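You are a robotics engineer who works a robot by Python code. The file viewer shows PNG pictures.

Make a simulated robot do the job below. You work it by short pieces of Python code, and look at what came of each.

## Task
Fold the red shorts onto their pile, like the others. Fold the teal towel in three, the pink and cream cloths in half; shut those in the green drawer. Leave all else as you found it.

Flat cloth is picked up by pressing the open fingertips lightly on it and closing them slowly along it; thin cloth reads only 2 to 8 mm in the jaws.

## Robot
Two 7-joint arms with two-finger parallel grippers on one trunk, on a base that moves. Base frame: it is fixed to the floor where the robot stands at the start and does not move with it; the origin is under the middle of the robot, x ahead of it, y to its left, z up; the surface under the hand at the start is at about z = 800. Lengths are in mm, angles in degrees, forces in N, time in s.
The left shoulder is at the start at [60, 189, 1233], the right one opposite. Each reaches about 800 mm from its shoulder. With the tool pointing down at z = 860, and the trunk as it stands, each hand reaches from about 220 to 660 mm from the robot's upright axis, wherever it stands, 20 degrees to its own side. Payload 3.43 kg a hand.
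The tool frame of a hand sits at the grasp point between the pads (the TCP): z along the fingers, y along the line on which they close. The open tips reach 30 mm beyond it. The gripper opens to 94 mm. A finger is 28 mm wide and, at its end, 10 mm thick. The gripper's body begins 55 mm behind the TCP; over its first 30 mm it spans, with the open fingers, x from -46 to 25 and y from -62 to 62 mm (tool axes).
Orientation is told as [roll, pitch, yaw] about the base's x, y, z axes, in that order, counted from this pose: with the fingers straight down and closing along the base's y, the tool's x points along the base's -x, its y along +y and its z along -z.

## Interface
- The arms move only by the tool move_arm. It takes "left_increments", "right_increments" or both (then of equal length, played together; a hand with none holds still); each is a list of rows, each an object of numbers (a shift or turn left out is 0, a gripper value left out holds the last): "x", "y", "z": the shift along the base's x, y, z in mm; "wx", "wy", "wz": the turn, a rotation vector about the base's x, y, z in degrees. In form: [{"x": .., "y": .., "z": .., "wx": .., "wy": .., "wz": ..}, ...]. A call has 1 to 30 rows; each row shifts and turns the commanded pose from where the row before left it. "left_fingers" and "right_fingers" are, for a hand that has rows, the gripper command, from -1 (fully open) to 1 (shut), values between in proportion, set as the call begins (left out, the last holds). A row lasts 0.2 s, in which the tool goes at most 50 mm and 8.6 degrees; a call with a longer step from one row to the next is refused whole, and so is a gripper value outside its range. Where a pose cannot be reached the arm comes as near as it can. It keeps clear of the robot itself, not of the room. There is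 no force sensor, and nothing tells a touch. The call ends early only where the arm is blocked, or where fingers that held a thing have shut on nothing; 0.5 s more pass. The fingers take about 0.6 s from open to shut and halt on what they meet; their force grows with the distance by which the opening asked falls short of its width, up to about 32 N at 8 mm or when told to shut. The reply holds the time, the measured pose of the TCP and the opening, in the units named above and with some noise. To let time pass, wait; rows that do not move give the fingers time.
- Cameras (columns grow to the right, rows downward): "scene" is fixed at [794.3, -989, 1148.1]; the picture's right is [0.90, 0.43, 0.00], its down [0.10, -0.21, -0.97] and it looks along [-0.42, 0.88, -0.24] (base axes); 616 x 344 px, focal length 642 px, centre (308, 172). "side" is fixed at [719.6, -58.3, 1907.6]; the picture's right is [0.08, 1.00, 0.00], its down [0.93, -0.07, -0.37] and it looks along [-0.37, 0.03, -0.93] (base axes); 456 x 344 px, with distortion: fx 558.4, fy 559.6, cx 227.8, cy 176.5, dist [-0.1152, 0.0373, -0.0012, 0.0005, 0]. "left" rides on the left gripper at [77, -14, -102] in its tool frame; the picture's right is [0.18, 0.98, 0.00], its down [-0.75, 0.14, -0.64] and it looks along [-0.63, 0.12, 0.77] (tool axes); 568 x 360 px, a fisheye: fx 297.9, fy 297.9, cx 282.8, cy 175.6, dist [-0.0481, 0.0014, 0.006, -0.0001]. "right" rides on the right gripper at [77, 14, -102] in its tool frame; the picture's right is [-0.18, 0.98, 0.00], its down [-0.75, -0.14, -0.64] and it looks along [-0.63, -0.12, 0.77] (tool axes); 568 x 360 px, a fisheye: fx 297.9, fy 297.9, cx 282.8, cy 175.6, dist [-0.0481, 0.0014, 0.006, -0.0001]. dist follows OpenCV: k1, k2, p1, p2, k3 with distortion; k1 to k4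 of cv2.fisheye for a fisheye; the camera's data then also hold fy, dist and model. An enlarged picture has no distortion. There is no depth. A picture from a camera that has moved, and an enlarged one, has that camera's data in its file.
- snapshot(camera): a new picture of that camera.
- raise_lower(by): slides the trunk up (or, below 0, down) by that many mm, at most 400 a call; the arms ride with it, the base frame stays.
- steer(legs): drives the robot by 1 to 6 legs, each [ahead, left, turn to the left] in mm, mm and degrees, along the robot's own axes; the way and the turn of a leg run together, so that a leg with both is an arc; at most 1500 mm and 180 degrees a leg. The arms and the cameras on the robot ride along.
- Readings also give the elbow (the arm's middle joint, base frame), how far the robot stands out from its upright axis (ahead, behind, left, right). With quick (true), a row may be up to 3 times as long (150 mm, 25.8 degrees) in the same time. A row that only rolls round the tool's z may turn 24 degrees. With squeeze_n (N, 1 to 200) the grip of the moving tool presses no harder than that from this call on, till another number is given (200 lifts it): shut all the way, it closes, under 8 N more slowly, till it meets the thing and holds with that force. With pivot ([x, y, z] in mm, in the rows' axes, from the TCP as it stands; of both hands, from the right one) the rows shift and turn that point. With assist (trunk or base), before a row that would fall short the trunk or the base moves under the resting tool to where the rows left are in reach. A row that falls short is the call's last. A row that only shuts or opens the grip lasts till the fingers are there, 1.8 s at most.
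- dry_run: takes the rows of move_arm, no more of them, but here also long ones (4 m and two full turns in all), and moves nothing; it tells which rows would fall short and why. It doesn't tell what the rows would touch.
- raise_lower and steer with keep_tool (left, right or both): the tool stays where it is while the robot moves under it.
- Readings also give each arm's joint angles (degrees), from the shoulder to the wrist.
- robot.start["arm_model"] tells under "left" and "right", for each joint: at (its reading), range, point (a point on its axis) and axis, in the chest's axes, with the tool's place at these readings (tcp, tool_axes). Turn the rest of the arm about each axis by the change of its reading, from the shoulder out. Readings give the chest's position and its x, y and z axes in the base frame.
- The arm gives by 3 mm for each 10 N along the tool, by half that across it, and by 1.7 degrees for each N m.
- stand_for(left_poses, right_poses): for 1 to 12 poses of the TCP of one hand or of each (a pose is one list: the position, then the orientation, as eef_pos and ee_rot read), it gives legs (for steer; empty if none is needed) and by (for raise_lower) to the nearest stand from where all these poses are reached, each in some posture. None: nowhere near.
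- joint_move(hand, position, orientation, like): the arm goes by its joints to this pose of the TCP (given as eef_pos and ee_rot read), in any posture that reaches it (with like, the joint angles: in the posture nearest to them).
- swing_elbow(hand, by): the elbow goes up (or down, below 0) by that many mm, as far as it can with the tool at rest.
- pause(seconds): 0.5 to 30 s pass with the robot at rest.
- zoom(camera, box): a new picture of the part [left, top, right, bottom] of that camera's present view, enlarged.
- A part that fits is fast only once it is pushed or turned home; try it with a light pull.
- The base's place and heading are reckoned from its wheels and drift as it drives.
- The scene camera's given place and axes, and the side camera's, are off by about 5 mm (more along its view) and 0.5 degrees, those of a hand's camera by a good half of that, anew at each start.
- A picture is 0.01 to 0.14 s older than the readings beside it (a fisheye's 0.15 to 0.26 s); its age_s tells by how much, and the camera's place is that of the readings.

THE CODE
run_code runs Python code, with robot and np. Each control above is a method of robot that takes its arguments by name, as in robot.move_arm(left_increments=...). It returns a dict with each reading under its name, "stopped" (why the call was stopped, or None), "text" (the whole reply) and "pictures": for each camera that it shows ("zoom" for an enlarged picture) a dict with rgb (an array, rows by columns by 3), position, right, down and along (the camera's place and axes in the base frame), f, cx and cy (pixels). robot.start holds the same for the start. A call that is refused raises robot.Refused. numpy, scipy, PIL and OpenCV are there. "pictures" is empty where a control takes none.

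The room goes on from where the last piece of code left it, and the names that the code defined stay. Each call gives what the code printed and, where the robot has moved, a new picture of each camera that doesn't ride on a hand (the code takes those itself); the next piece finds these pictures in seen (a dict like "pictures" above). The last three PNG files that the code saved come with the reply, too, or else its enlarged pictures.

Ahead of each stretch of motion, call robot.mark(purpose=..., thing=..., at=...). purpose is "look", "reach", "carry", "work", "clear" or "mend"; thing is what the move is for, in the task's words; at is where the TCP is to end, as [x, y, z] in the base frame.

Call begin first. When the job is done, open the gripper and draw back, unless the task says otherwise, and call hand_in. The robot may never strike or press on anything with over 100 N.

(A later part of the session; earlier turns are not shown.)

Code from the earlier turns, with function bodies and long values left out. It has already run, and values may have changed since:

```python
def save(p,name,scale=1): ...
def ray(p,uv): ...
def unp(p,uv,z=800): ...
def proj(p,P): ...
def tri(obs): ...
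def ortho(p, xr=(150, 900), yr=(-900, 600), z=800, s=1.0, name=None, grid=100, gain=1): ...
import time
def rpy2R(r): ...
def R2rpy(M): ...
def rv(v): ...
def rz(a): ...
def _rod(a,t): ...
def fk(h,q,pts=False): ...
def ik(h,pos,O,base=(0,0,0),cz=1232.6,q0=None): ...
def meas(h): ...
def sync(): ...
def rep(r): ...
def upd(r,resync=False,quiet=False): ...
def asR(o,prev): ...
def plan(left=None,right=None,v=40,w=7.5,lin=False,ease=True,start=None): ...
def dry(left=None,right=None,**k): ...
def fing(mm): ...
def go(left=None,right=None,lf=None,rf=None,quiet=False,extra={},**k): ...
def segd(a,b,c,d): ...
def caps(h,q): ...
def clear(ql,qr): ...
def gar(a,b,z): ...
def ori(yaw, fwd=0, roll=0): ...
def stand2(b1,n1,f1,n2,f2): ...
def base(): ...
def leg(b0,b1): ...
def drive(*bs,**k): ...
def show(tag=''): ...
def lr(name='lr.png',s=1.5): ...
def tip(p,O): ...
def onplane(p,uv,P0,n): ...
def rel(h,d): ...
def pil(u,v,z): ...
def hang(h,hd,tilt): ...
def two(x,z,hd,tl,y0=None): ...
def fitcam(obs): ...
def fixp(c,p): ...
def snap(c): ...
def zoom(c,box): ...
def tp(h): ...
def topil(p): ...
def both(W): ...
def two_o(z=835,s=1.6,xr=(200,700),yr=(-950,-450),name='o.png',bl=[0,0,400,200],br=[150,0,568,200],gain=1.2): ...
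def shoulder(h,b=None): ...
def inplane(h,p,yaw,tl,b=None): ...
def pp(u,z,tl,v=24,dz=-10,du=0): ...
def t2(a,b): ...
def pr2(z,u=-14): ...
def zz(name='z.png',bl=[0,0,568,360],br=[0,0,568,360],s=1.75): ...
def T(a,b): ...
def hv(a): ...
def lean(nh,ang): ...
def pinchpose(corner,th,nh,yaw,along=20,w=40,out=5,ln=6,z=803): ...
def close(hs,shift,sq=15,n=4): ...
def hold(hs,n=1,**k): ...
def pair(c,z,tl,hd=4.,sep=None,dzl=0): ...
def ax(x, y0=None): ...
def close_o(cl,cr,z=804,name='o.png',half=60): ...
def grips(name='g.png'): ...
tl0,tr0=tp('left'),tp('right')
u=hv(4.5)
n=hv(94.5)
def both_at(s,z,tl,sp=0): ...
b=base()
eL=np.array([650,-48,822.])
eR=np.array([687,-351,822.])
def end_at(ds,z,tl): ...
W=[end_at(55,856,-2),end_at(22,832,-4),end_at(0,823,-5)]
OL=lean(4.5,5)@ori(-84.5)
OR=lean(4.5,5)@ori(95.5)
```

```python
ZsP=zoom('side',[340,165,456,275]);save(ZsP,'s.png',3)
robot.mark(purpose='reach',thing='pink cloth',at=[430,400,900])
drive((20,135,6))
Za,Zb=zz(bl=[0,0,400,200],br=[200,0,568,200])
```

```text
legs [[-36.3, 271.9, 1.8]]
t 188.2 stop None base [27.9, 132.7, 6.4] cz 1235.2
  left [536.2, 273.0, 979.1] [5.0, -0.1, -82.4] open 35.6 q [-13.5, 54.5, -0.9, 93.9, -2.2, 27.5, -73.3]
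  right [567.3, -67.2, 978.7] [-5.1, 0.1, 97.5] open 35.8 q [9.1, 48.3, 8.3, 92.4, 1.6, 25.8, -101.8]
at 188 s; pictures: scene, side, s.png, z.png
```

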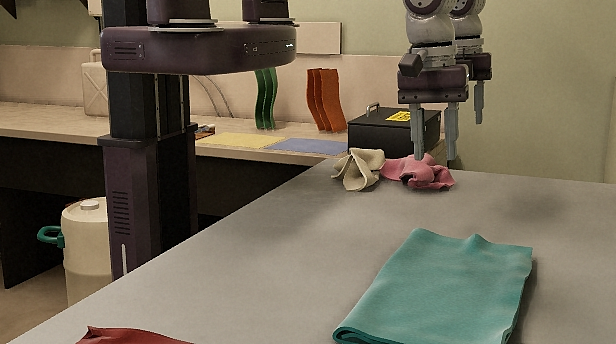

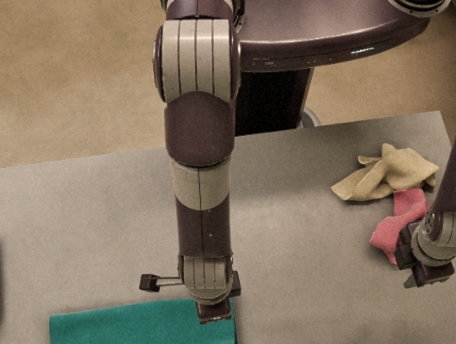

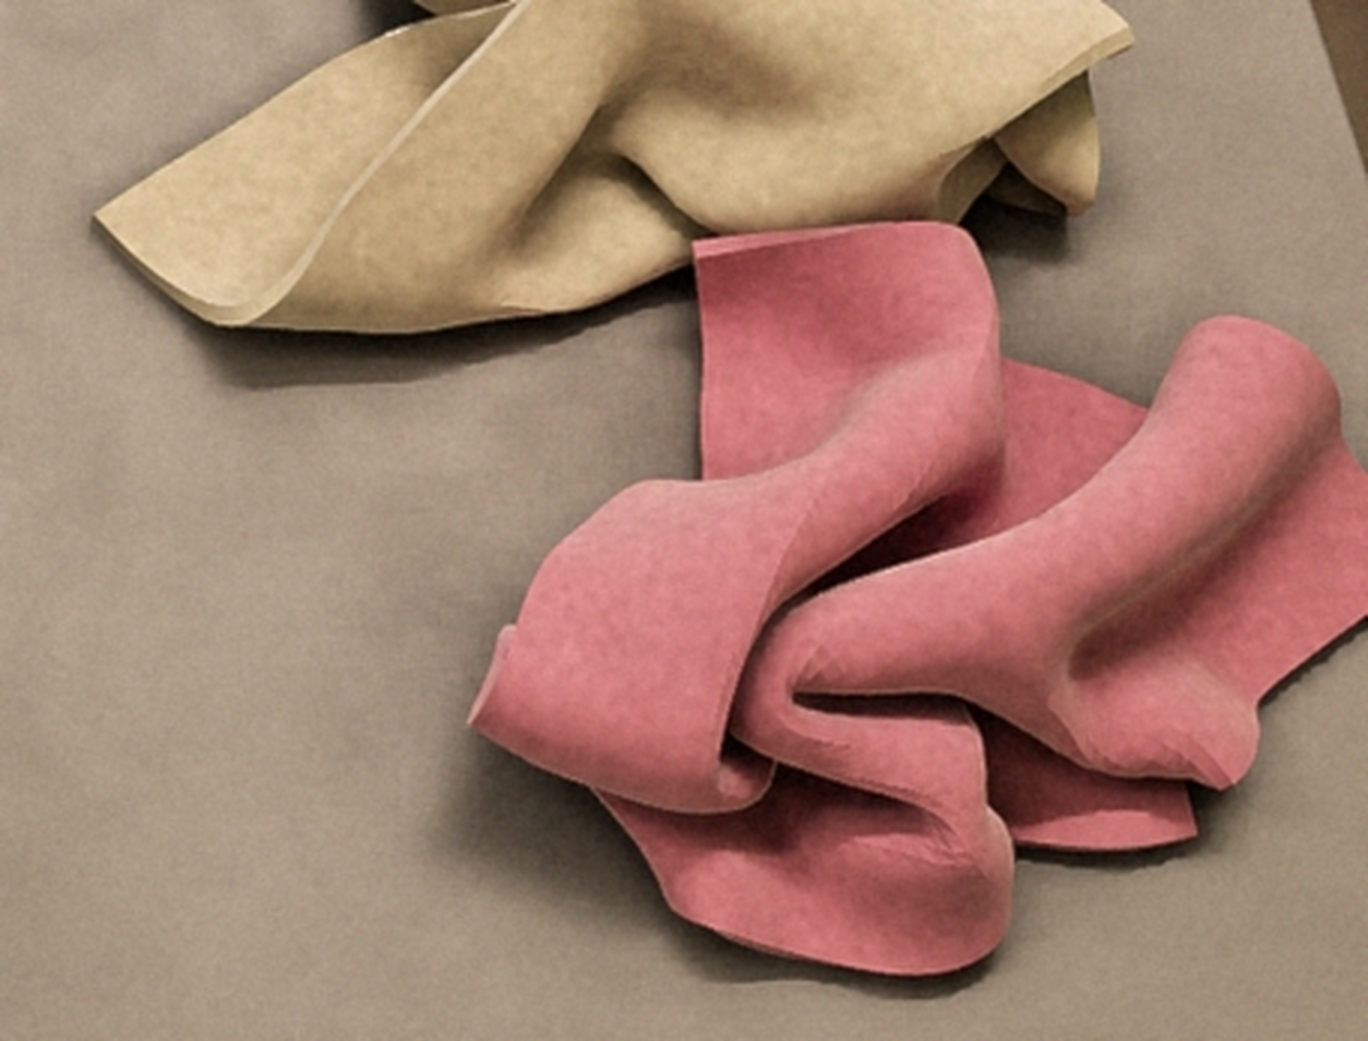

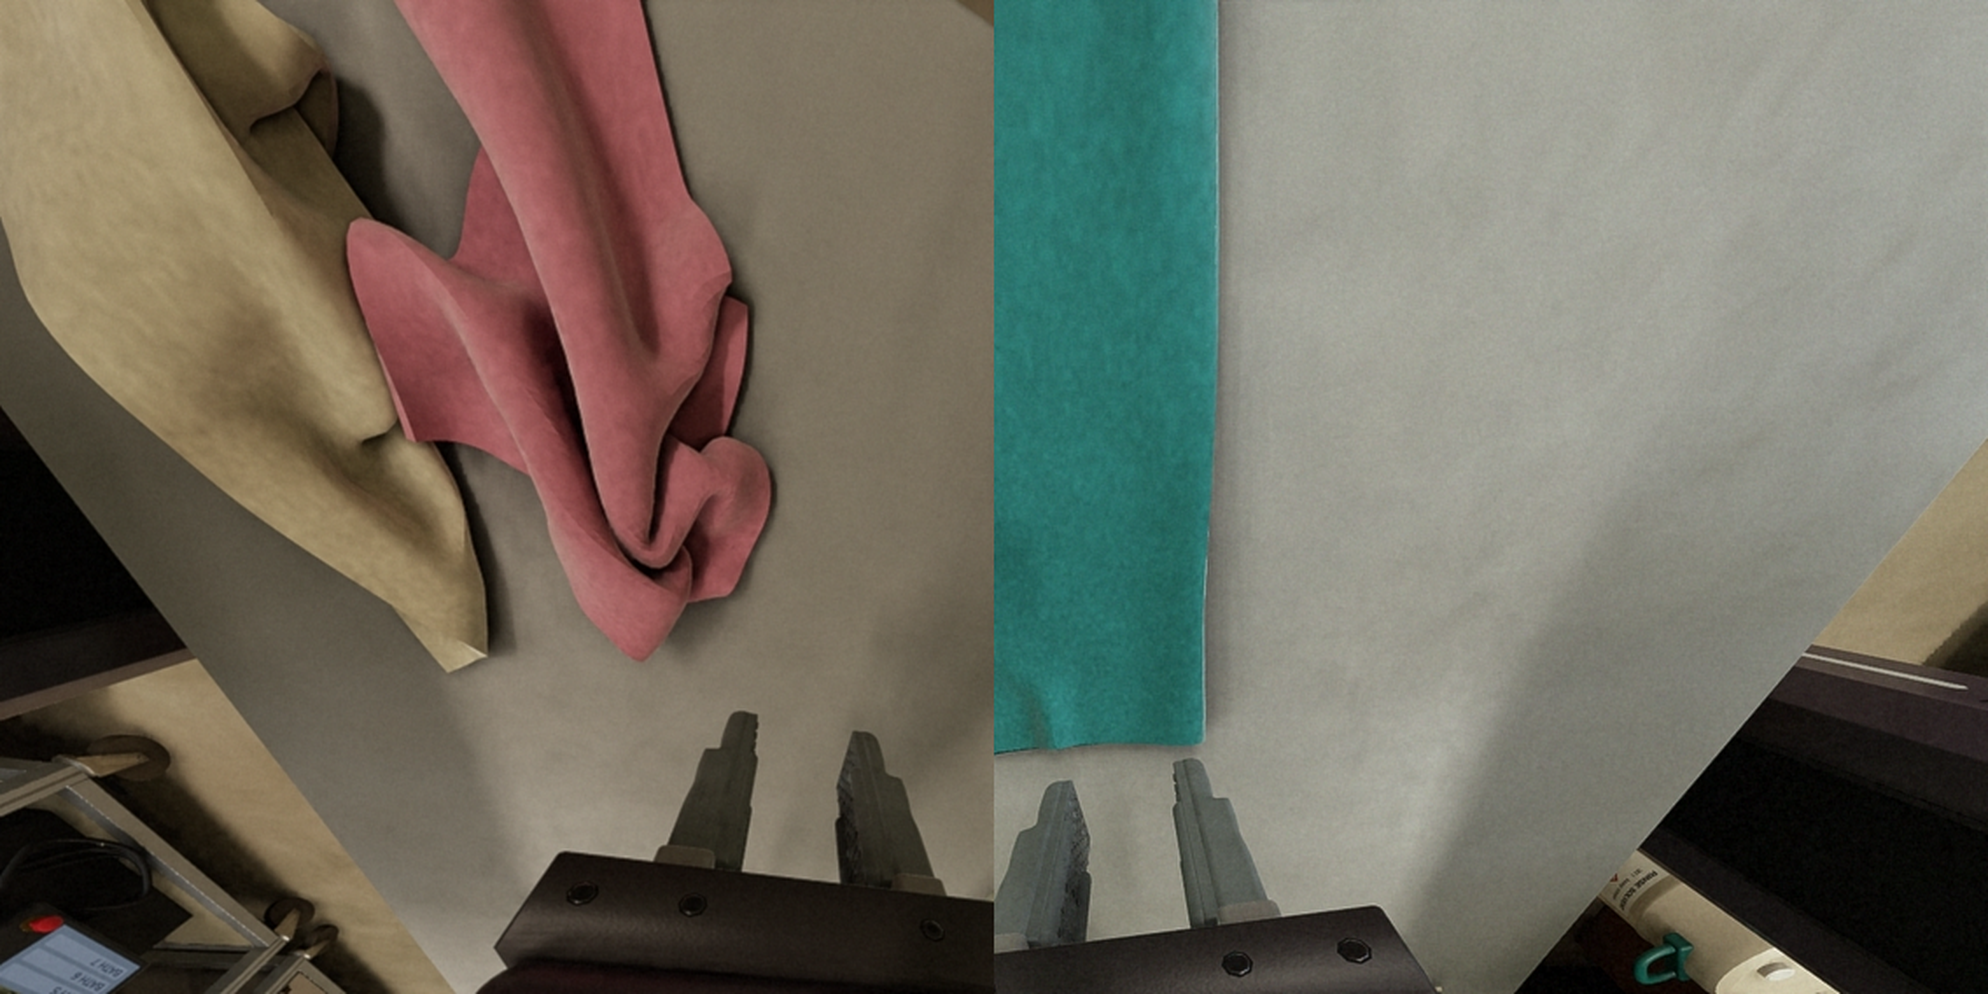

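```python
Zs=zoom('side',[322,130,446,215]);save(Zs,'s.png',3)
Zc=zoom('scene',[320,140,410,196]);save(Zc,'c.png',2.2)
Za=zoom('left',[0,0,130,110]);save(Za,'l.png',2)
```

```text
at 188 s; pictures: s.png, c.png, l.png
```

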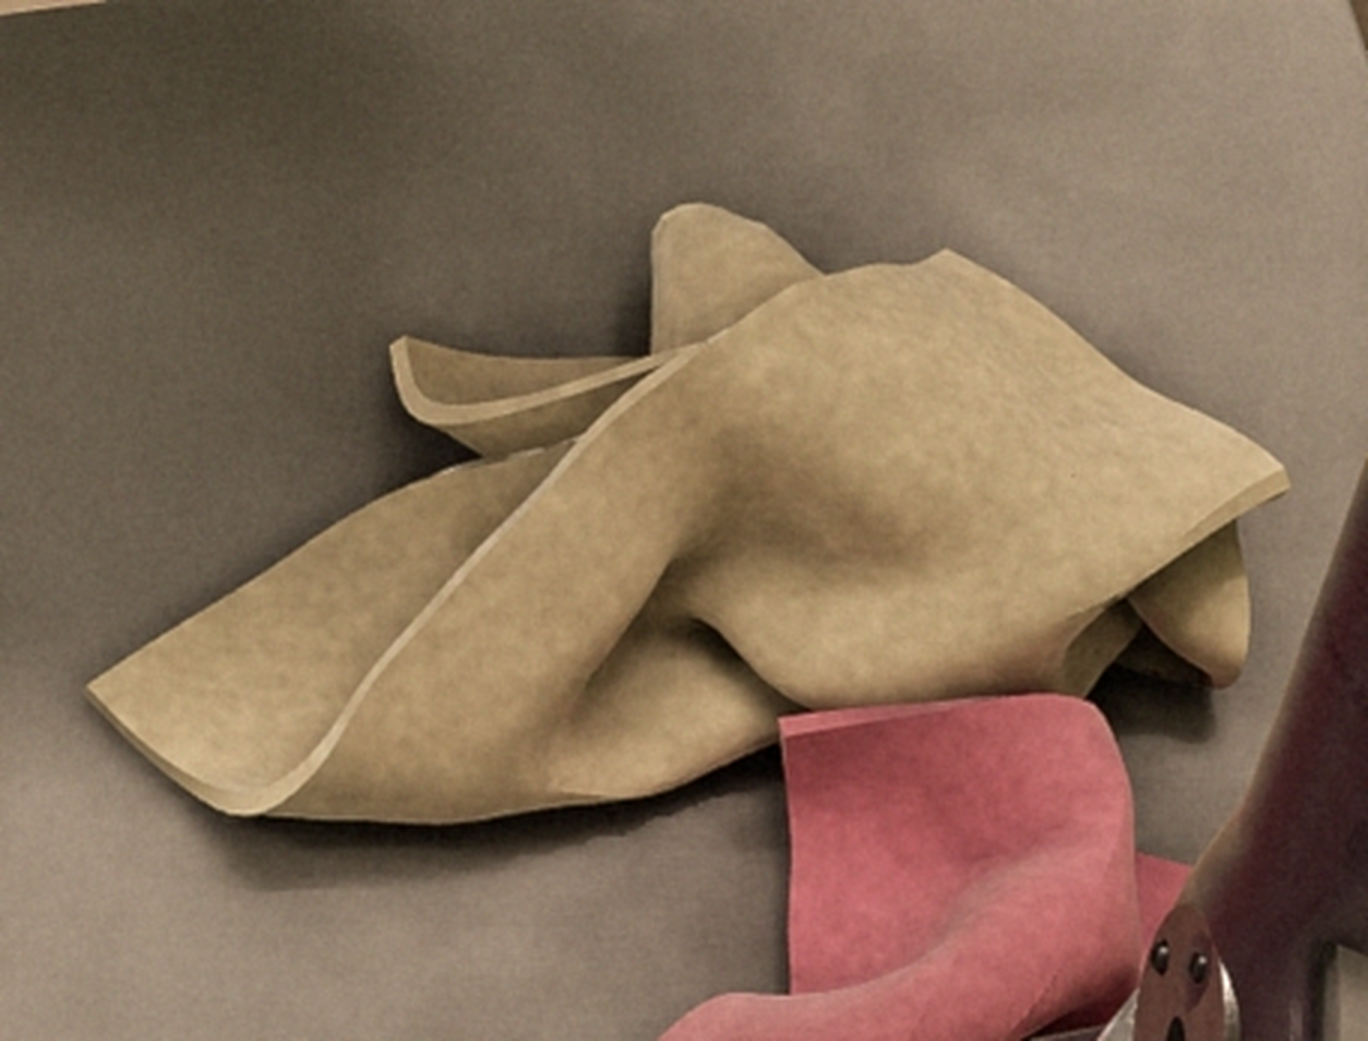

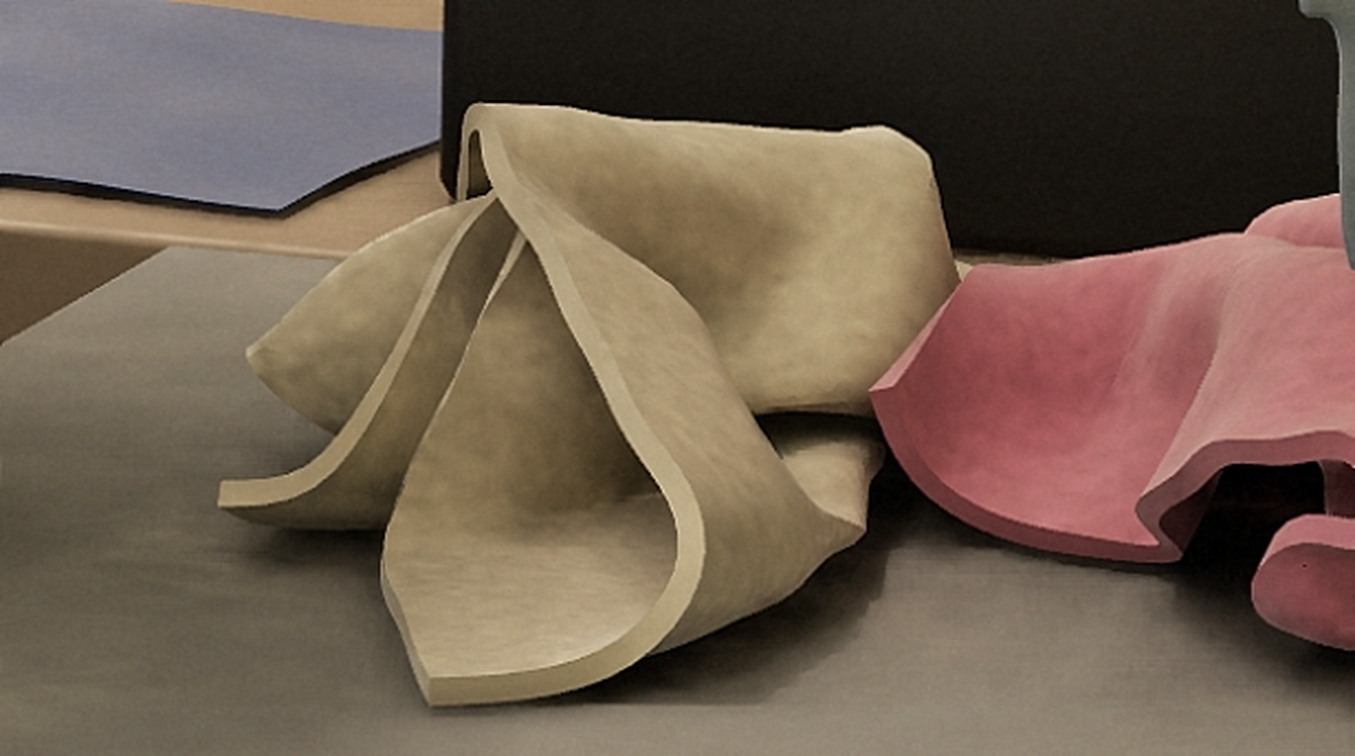

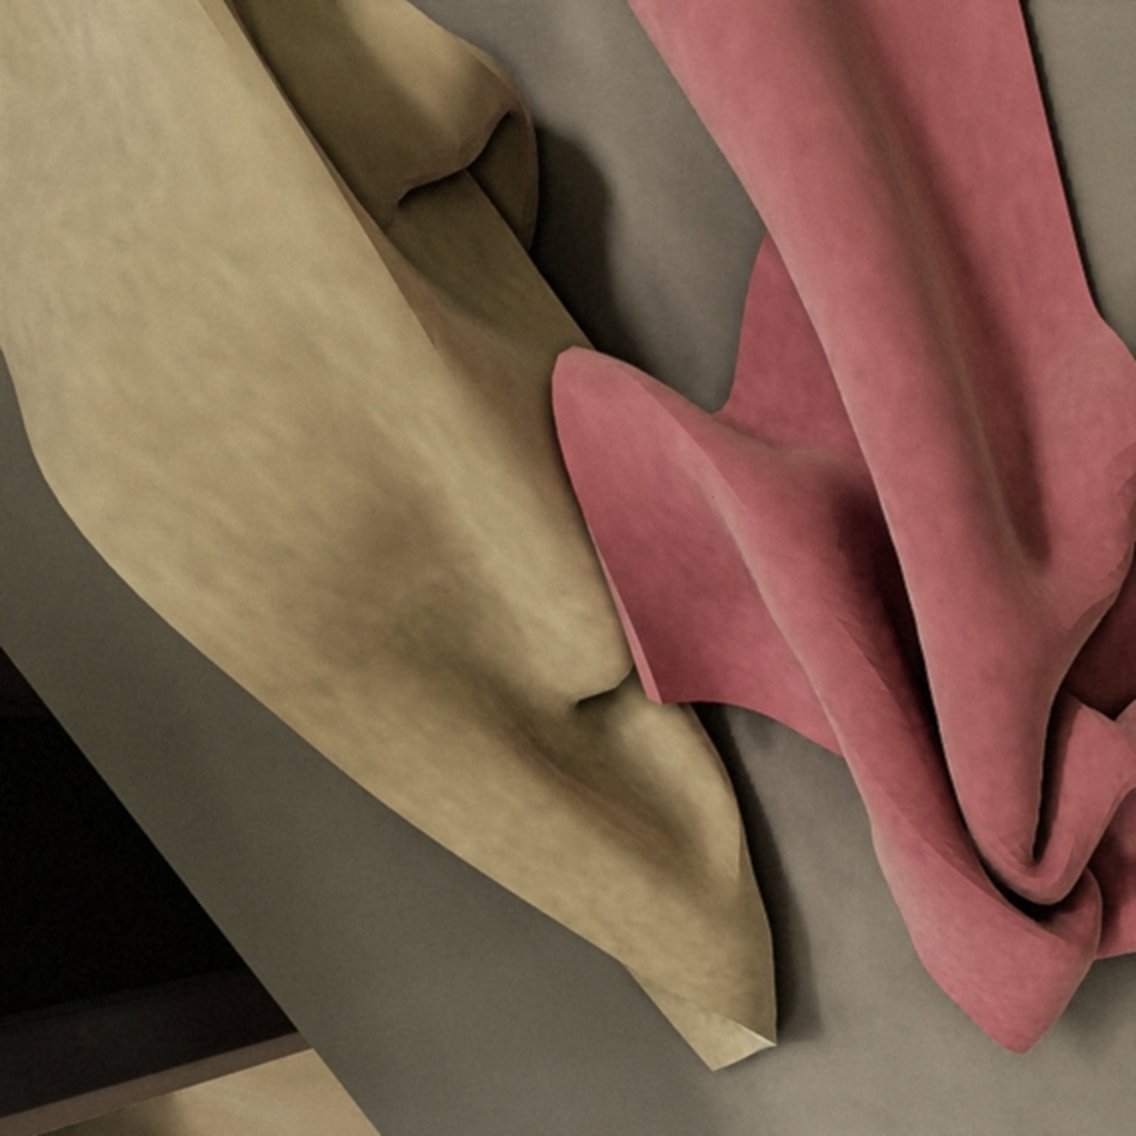

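```python
def T(a,b): X,e=tri([(Zs,np.array(a)/3),(Zc,np.array(b)/2.2)]);return X,np.round(e,1)
print('C1',T((88,686),(430,682)))
print('E1 bend',T((262,812),(690,520)))
print('C4',T((400,342),(222,490)))
print('C4 bend',T((425,410),(310,478)))
print('C4 up',T((660,362),(470,222)))
print('E2 mid',T((350,515),(385,560)), T((560,442),(480,320)))
print('crest',T((945,250),(478,103)),T((1287,478),(885,127)))
print('P1',T((782,720),(873,390)))
print('bulge',T((675,208),(250,352)))
ortho(Zs,xr=(200,400),yr=(150,430),z=806,s=4.5,grid=20,name='o.png',gain=1.2)
```

```text
C1 (array([331.9, 186.8, 805. ]), array([2., 2.]))
E1 bend (array([366.2, 210.5, 828.3]), array([0.1, 0.1]))
C4 (array([266.9, 258. , 811.8]), array([2.1, 2.1]))
C4 bend (array([282.4, 259.4, 814.9]), array([1.4, 1.4]))
C4 up (array([292.9, 295.7, 851.6]), array([3.3, 3.3]))
E2 mid (array([301.4, 243.2, 807.5]), array([2.2, 2.2])) (array([302.7, 277.3, 839.9]), array([2.8, 2.8]))
crest (array([274.6, 351.6, 858.8]), array([0.9, 0.9])) (array([324.9, 411.3, 848.8]), array([3., 3.]))
P1 (array([357.5, 313.8, 826.1]), array([2.5, 2.5]))
bulge (array([246.9, 315. , 820.8]), array([2.7, 2.7]))
at 188 s; pictures: o.png
```

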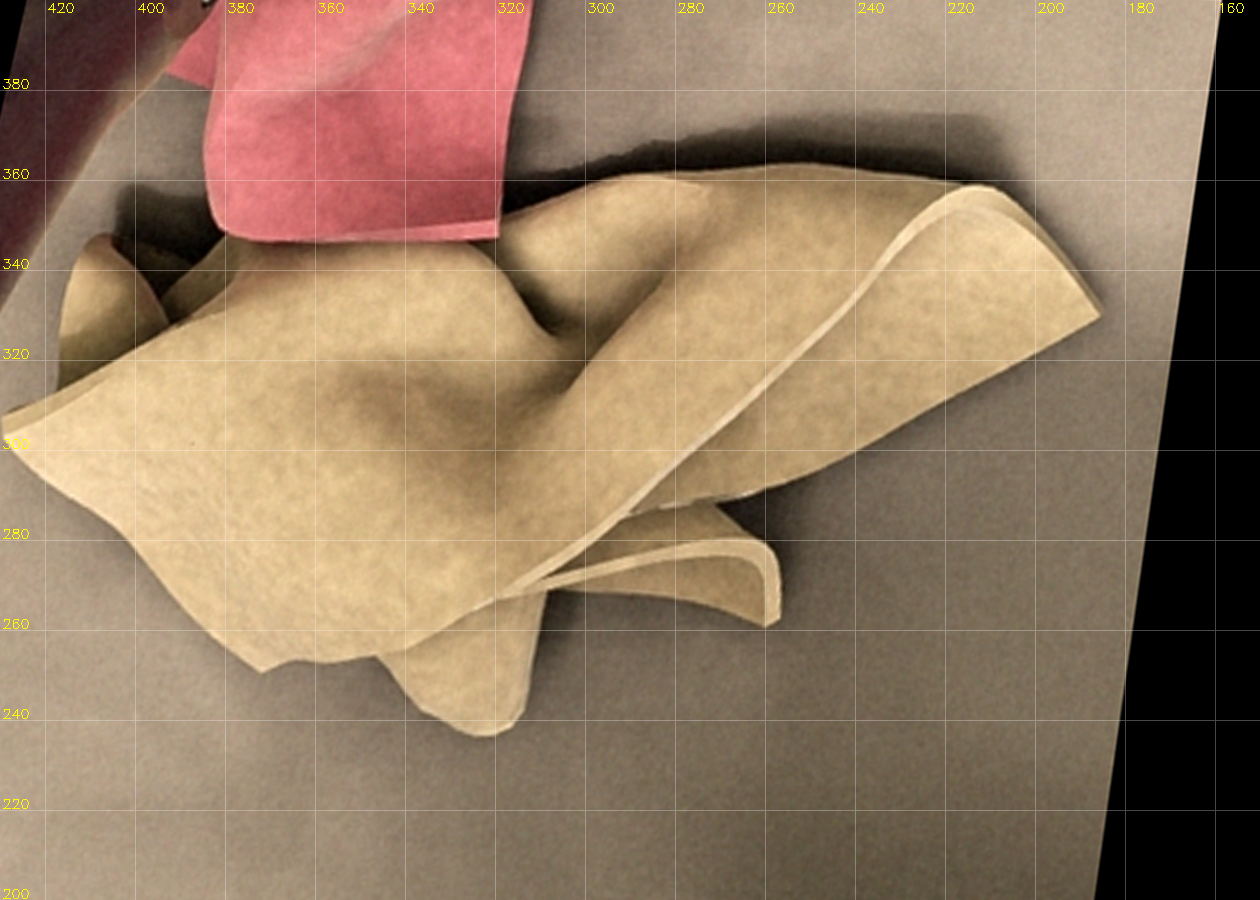

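```python
pC,OC=pinchpose([325,187],34,124,34,along=16,w=38,out=5,ln=2.5,z=800)
wr=[tip([420,90,925],ori(65)),tip(pC+[0,0,62],OC)];wl=[tip([550,330,970],ori(-85)),tip([560,370,975],ori(-90))]
r=dry(left=wl+[(None,None)],right=wr+[tip(pC,OC)])
if 'every row' in r['text']:
    robot.mark(purpose='reach',thing='cream cloth',at=tip(pC,OC)[0].tolist())
    go(left=wl,right=wr,rf=38,lf=42)
    Zb=zoom('right',[150,0,420,230]);save(Zb,'r.png',1.8);ortho(Zb,xr=(260,400),yr=(140,280),z=805,s=6,grid=20,name='o.png',gain=1.1)
```

```text
13 rows: every row is in reach
t 191.6 stop None base [27.9, 132.7, 6.4] cz 1235.1
  left [558.6, 372.0, 1004.6] [-0.1, -0.3, -89.9] open 41.7 q [-1.4, 58.0, -4.4, 83.5, 0.3, 42.9, -95.0]
  right [331.6, 208.9, 892.4] [2.7, 0.3, 34.1] open 38.9 q [-40.8, 45.3, 26.5, 102.6, 27.1, 5.8, -14.0]
at 192 s; pictures: scene, side, r.png, o.png
```

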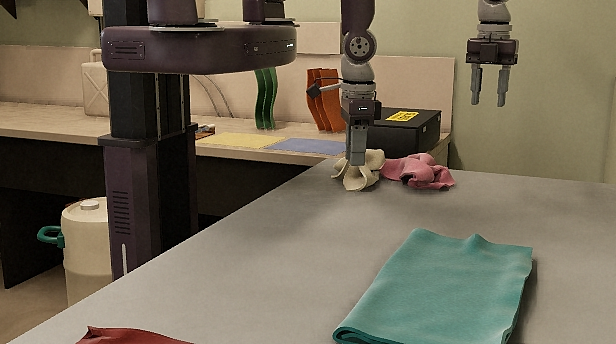

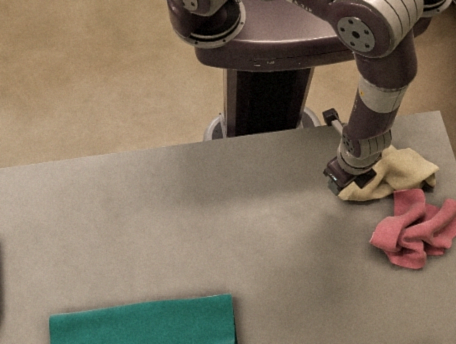

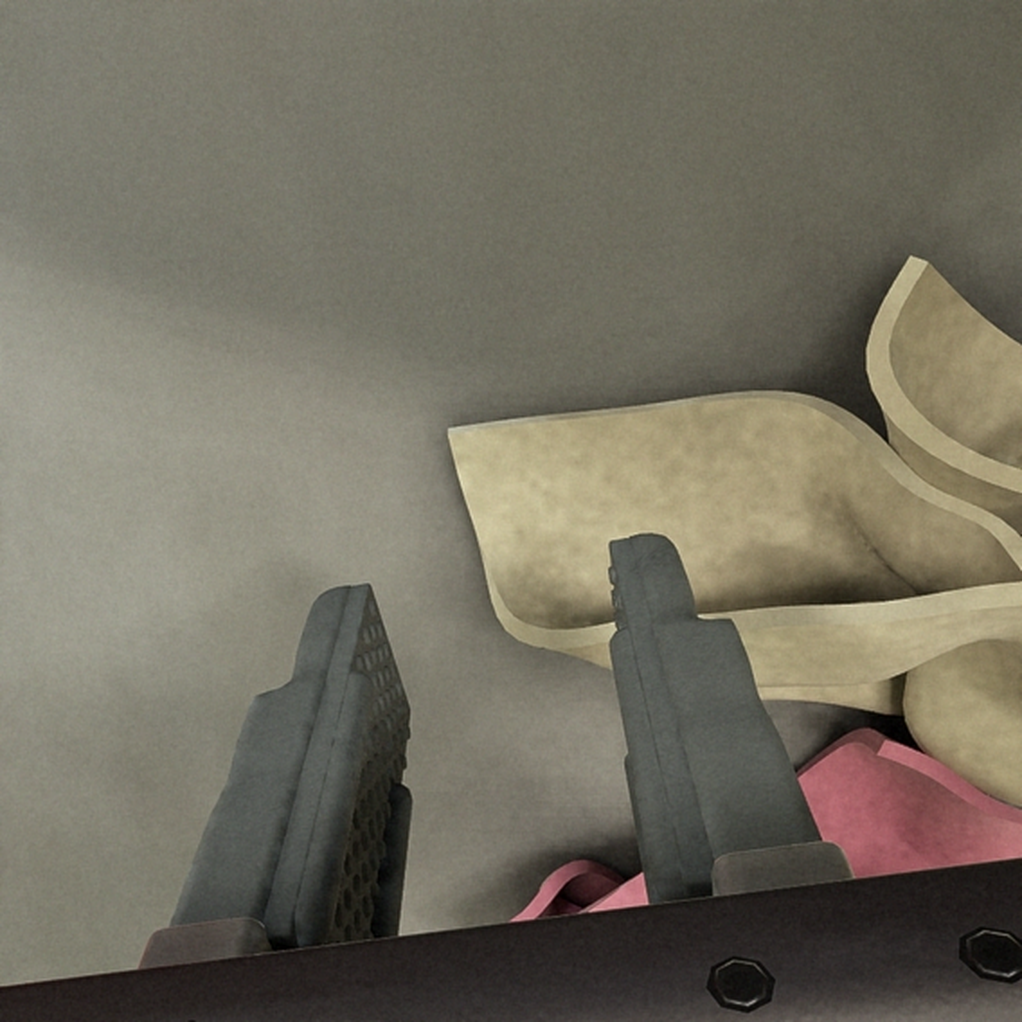

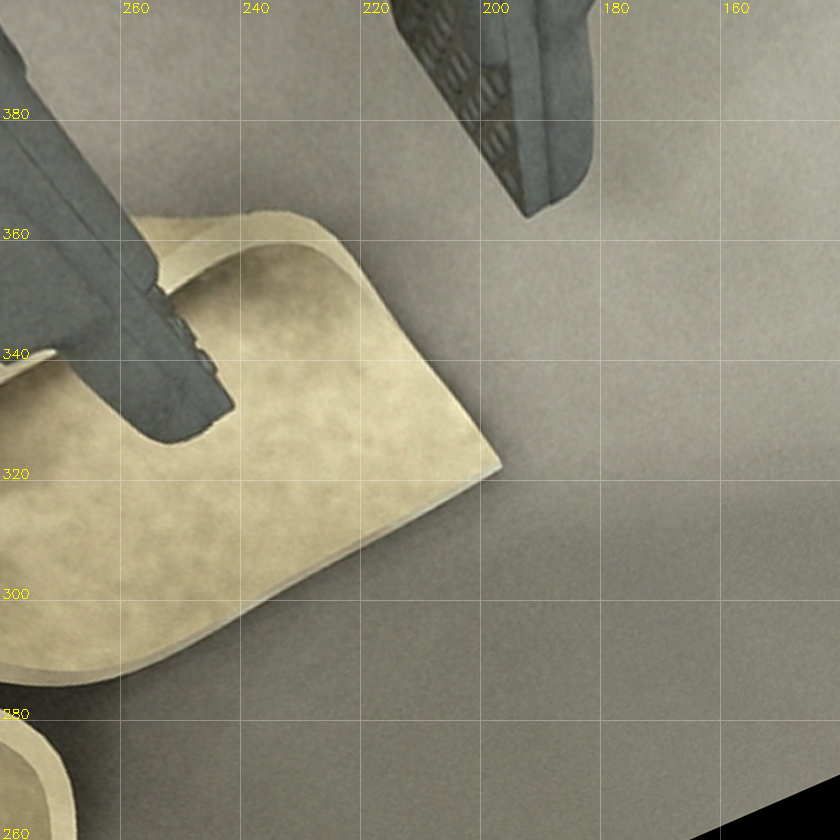

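```python
pC,OC=pinchpose([322,196.5],34,124,34,along=15,w=40,out=4,ln=2.5,z=800)
go(right=[tip(pC-8*hv(34)+[0,0,36],OC),tip(pC-2*hv(34)+[0,0,12],OC),tip(pC,OC)],v=14,rf=40,quiet=True);show()
save(zoom('right',[190,40,370,190]),'r0.png',1.3)
robot.mark(purpose='work',thing='cream cloth',at=tip(pC,OC)[0].tolist())
close(['right'],{'right':9*hv(124)},n=3,sq=25)
save(zoom('right',[190,40,370,190]),'r.png',1.3)
```

```text
l: cmd [ 560.  370. 1005.] meas [558.1, 371.7, 1005.0] rot [0.0, -0.3, -90.0] op 41.7 | r: cmd [326.2 217.1 830. ] meas [325.4, 219.4, 832.7] rot [2.6, 0.1, 34.2] op 38.9 |
closed l: cmd [ 560.  370. 1005.] meas [558.4, 372.0, 1004.8] rot [-0.1, -0.3, -90.0] op 41.7 | r: cmd [321.2 224.5 830. ] meas [321.6, 227.9, 832.8] rot [2.4, 0.2, 34.2] op 5.6 |
at 195 s; pictures: scene, side, r0.png, r.png
```

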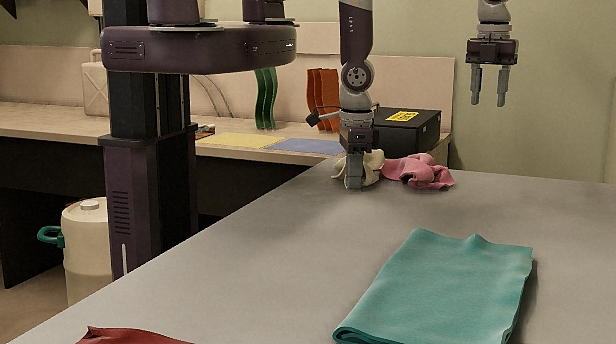

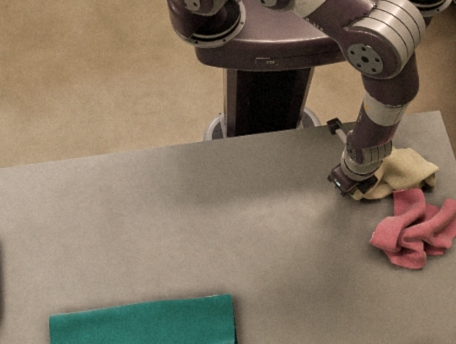

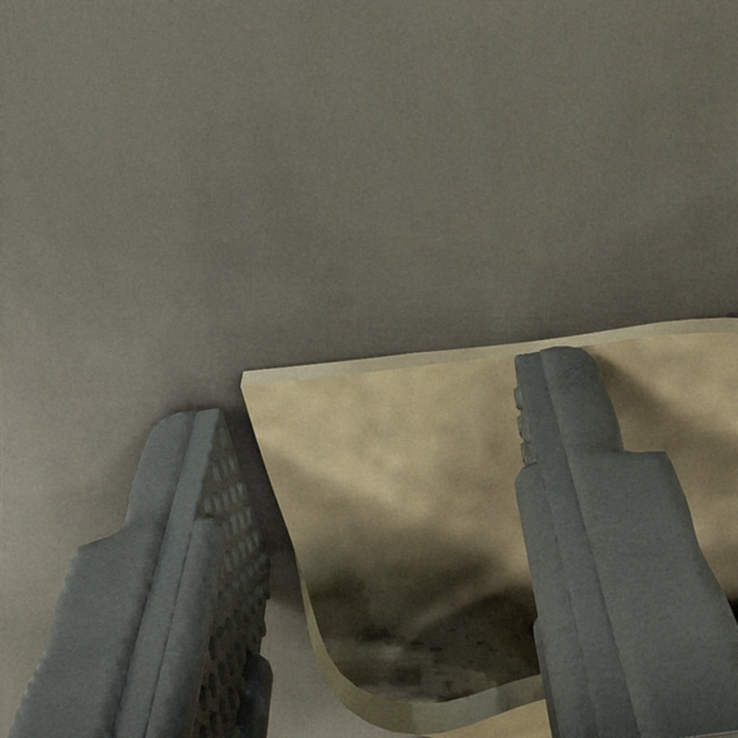

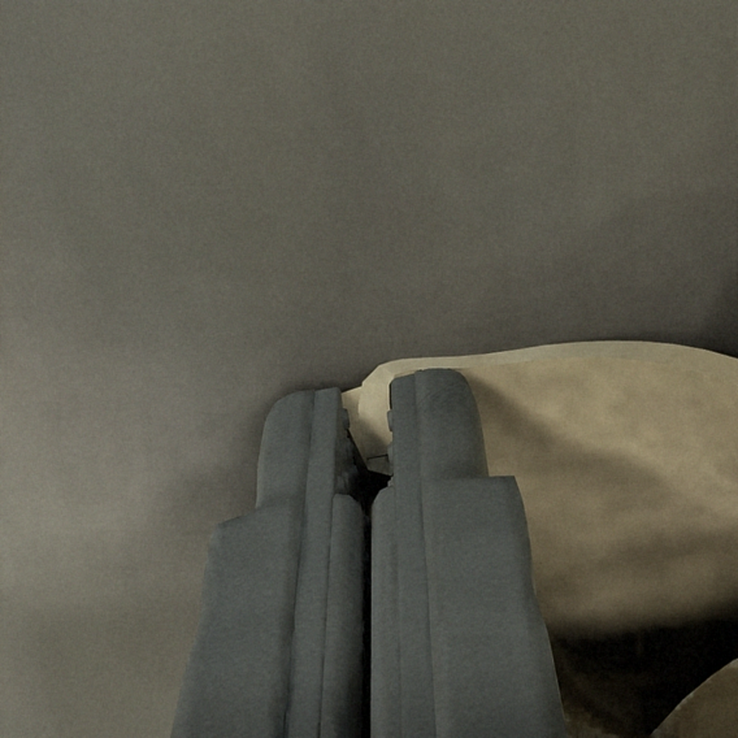

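```python
wr=[tip([345,200,845],ori(34)),tip([420,150,980],ori(45,0)),tip([470,150,1185],inplane('right',[470,150,0],60,20))]
r=dry(right=wr,v=35)
if 'every row' in r['text']:
    robot.mark(purpose='carry',thing='cream cloth',at=wr[-1][0].tolist())
    go(right=wr,v=35,rf=0,extra=dict(squeeze_n=200))
    time.sleep(1.5)
    Zc=zoom('scene',[250,0,600,230]);save(Zc,'c.png',2)
    Za=zoom('left',[0,0,400,250]);save(Za,'l.png',1.8)
    Zb=zoom('right',[120,0,450,200]);save(Zb,'r.png',1.6)
```

```text
14 rows: every row is in reach
t 198.5 stop None base [27.9, 132.7, 6.4] cz 1235.0
  left [558.8, 371.4, 1005.2] [-0.1, -0.2, -90.0] open 41.7 q [-1.5, 58.0, -4.4, 83.5, 0.3, 42.9, -95.0]
  right [460.6, 146.5, 1214.2] [-10.3, -16.9, 61.6] open 4.8 q [-22.1, 16.0, -10.6, 121.6, 0.7, 33.2, -32.2]
at 203 s; pictures: scene, side, c.png, l.png, r.png
```

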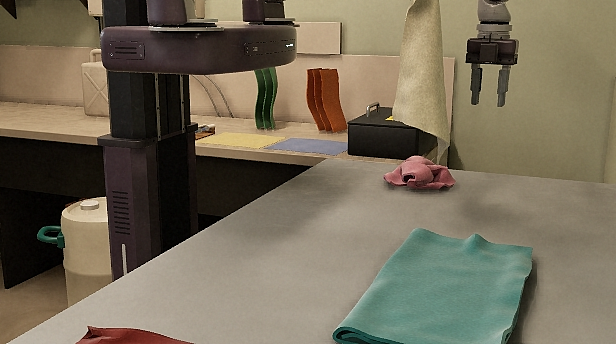

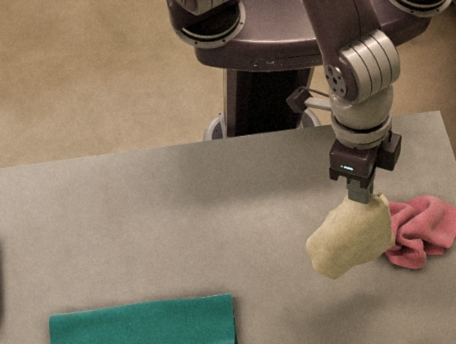

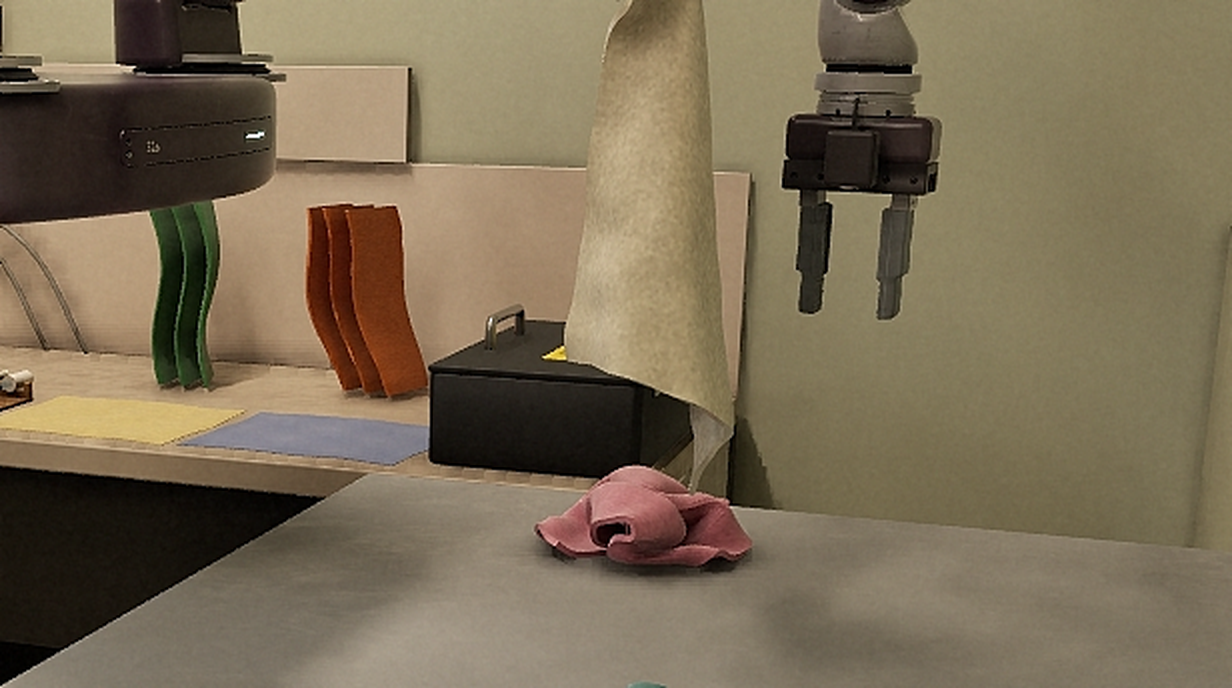

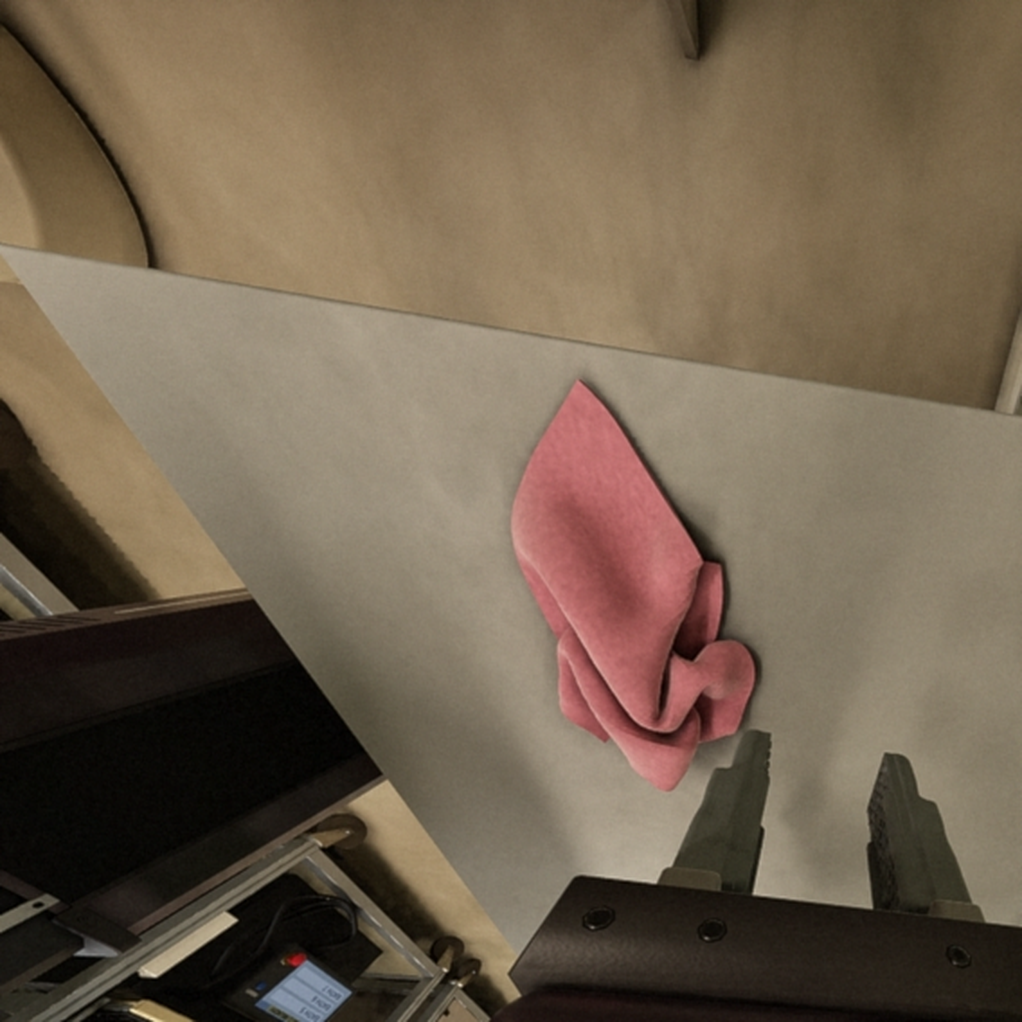

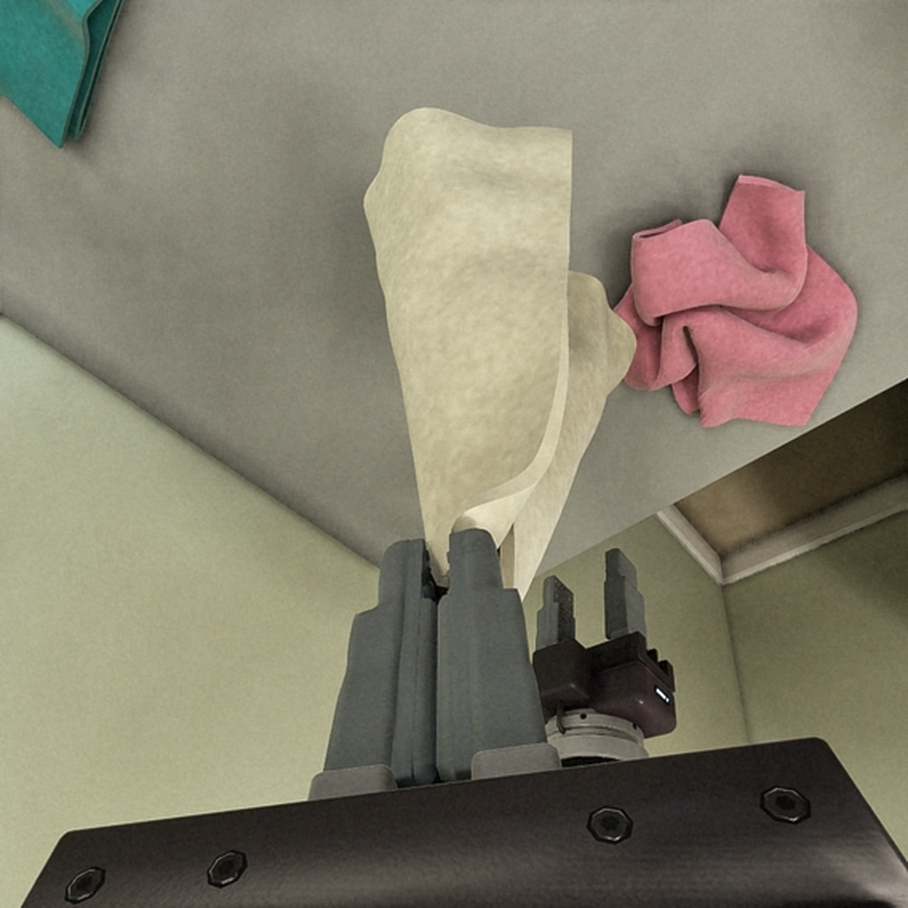

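```python
Zs=zoom('side',[290,175,410,290]);save(Zs,'s.png',2.6)
Zc=zoom('scene',[380,60,470,175]);save(Zc,'c.png',2.2)
Za=zoom('left',[0,120,200,360]);save(Za,'l.png',1.8)
```

```text
at 203 s; pictures: s.png, c.png, l.png
```

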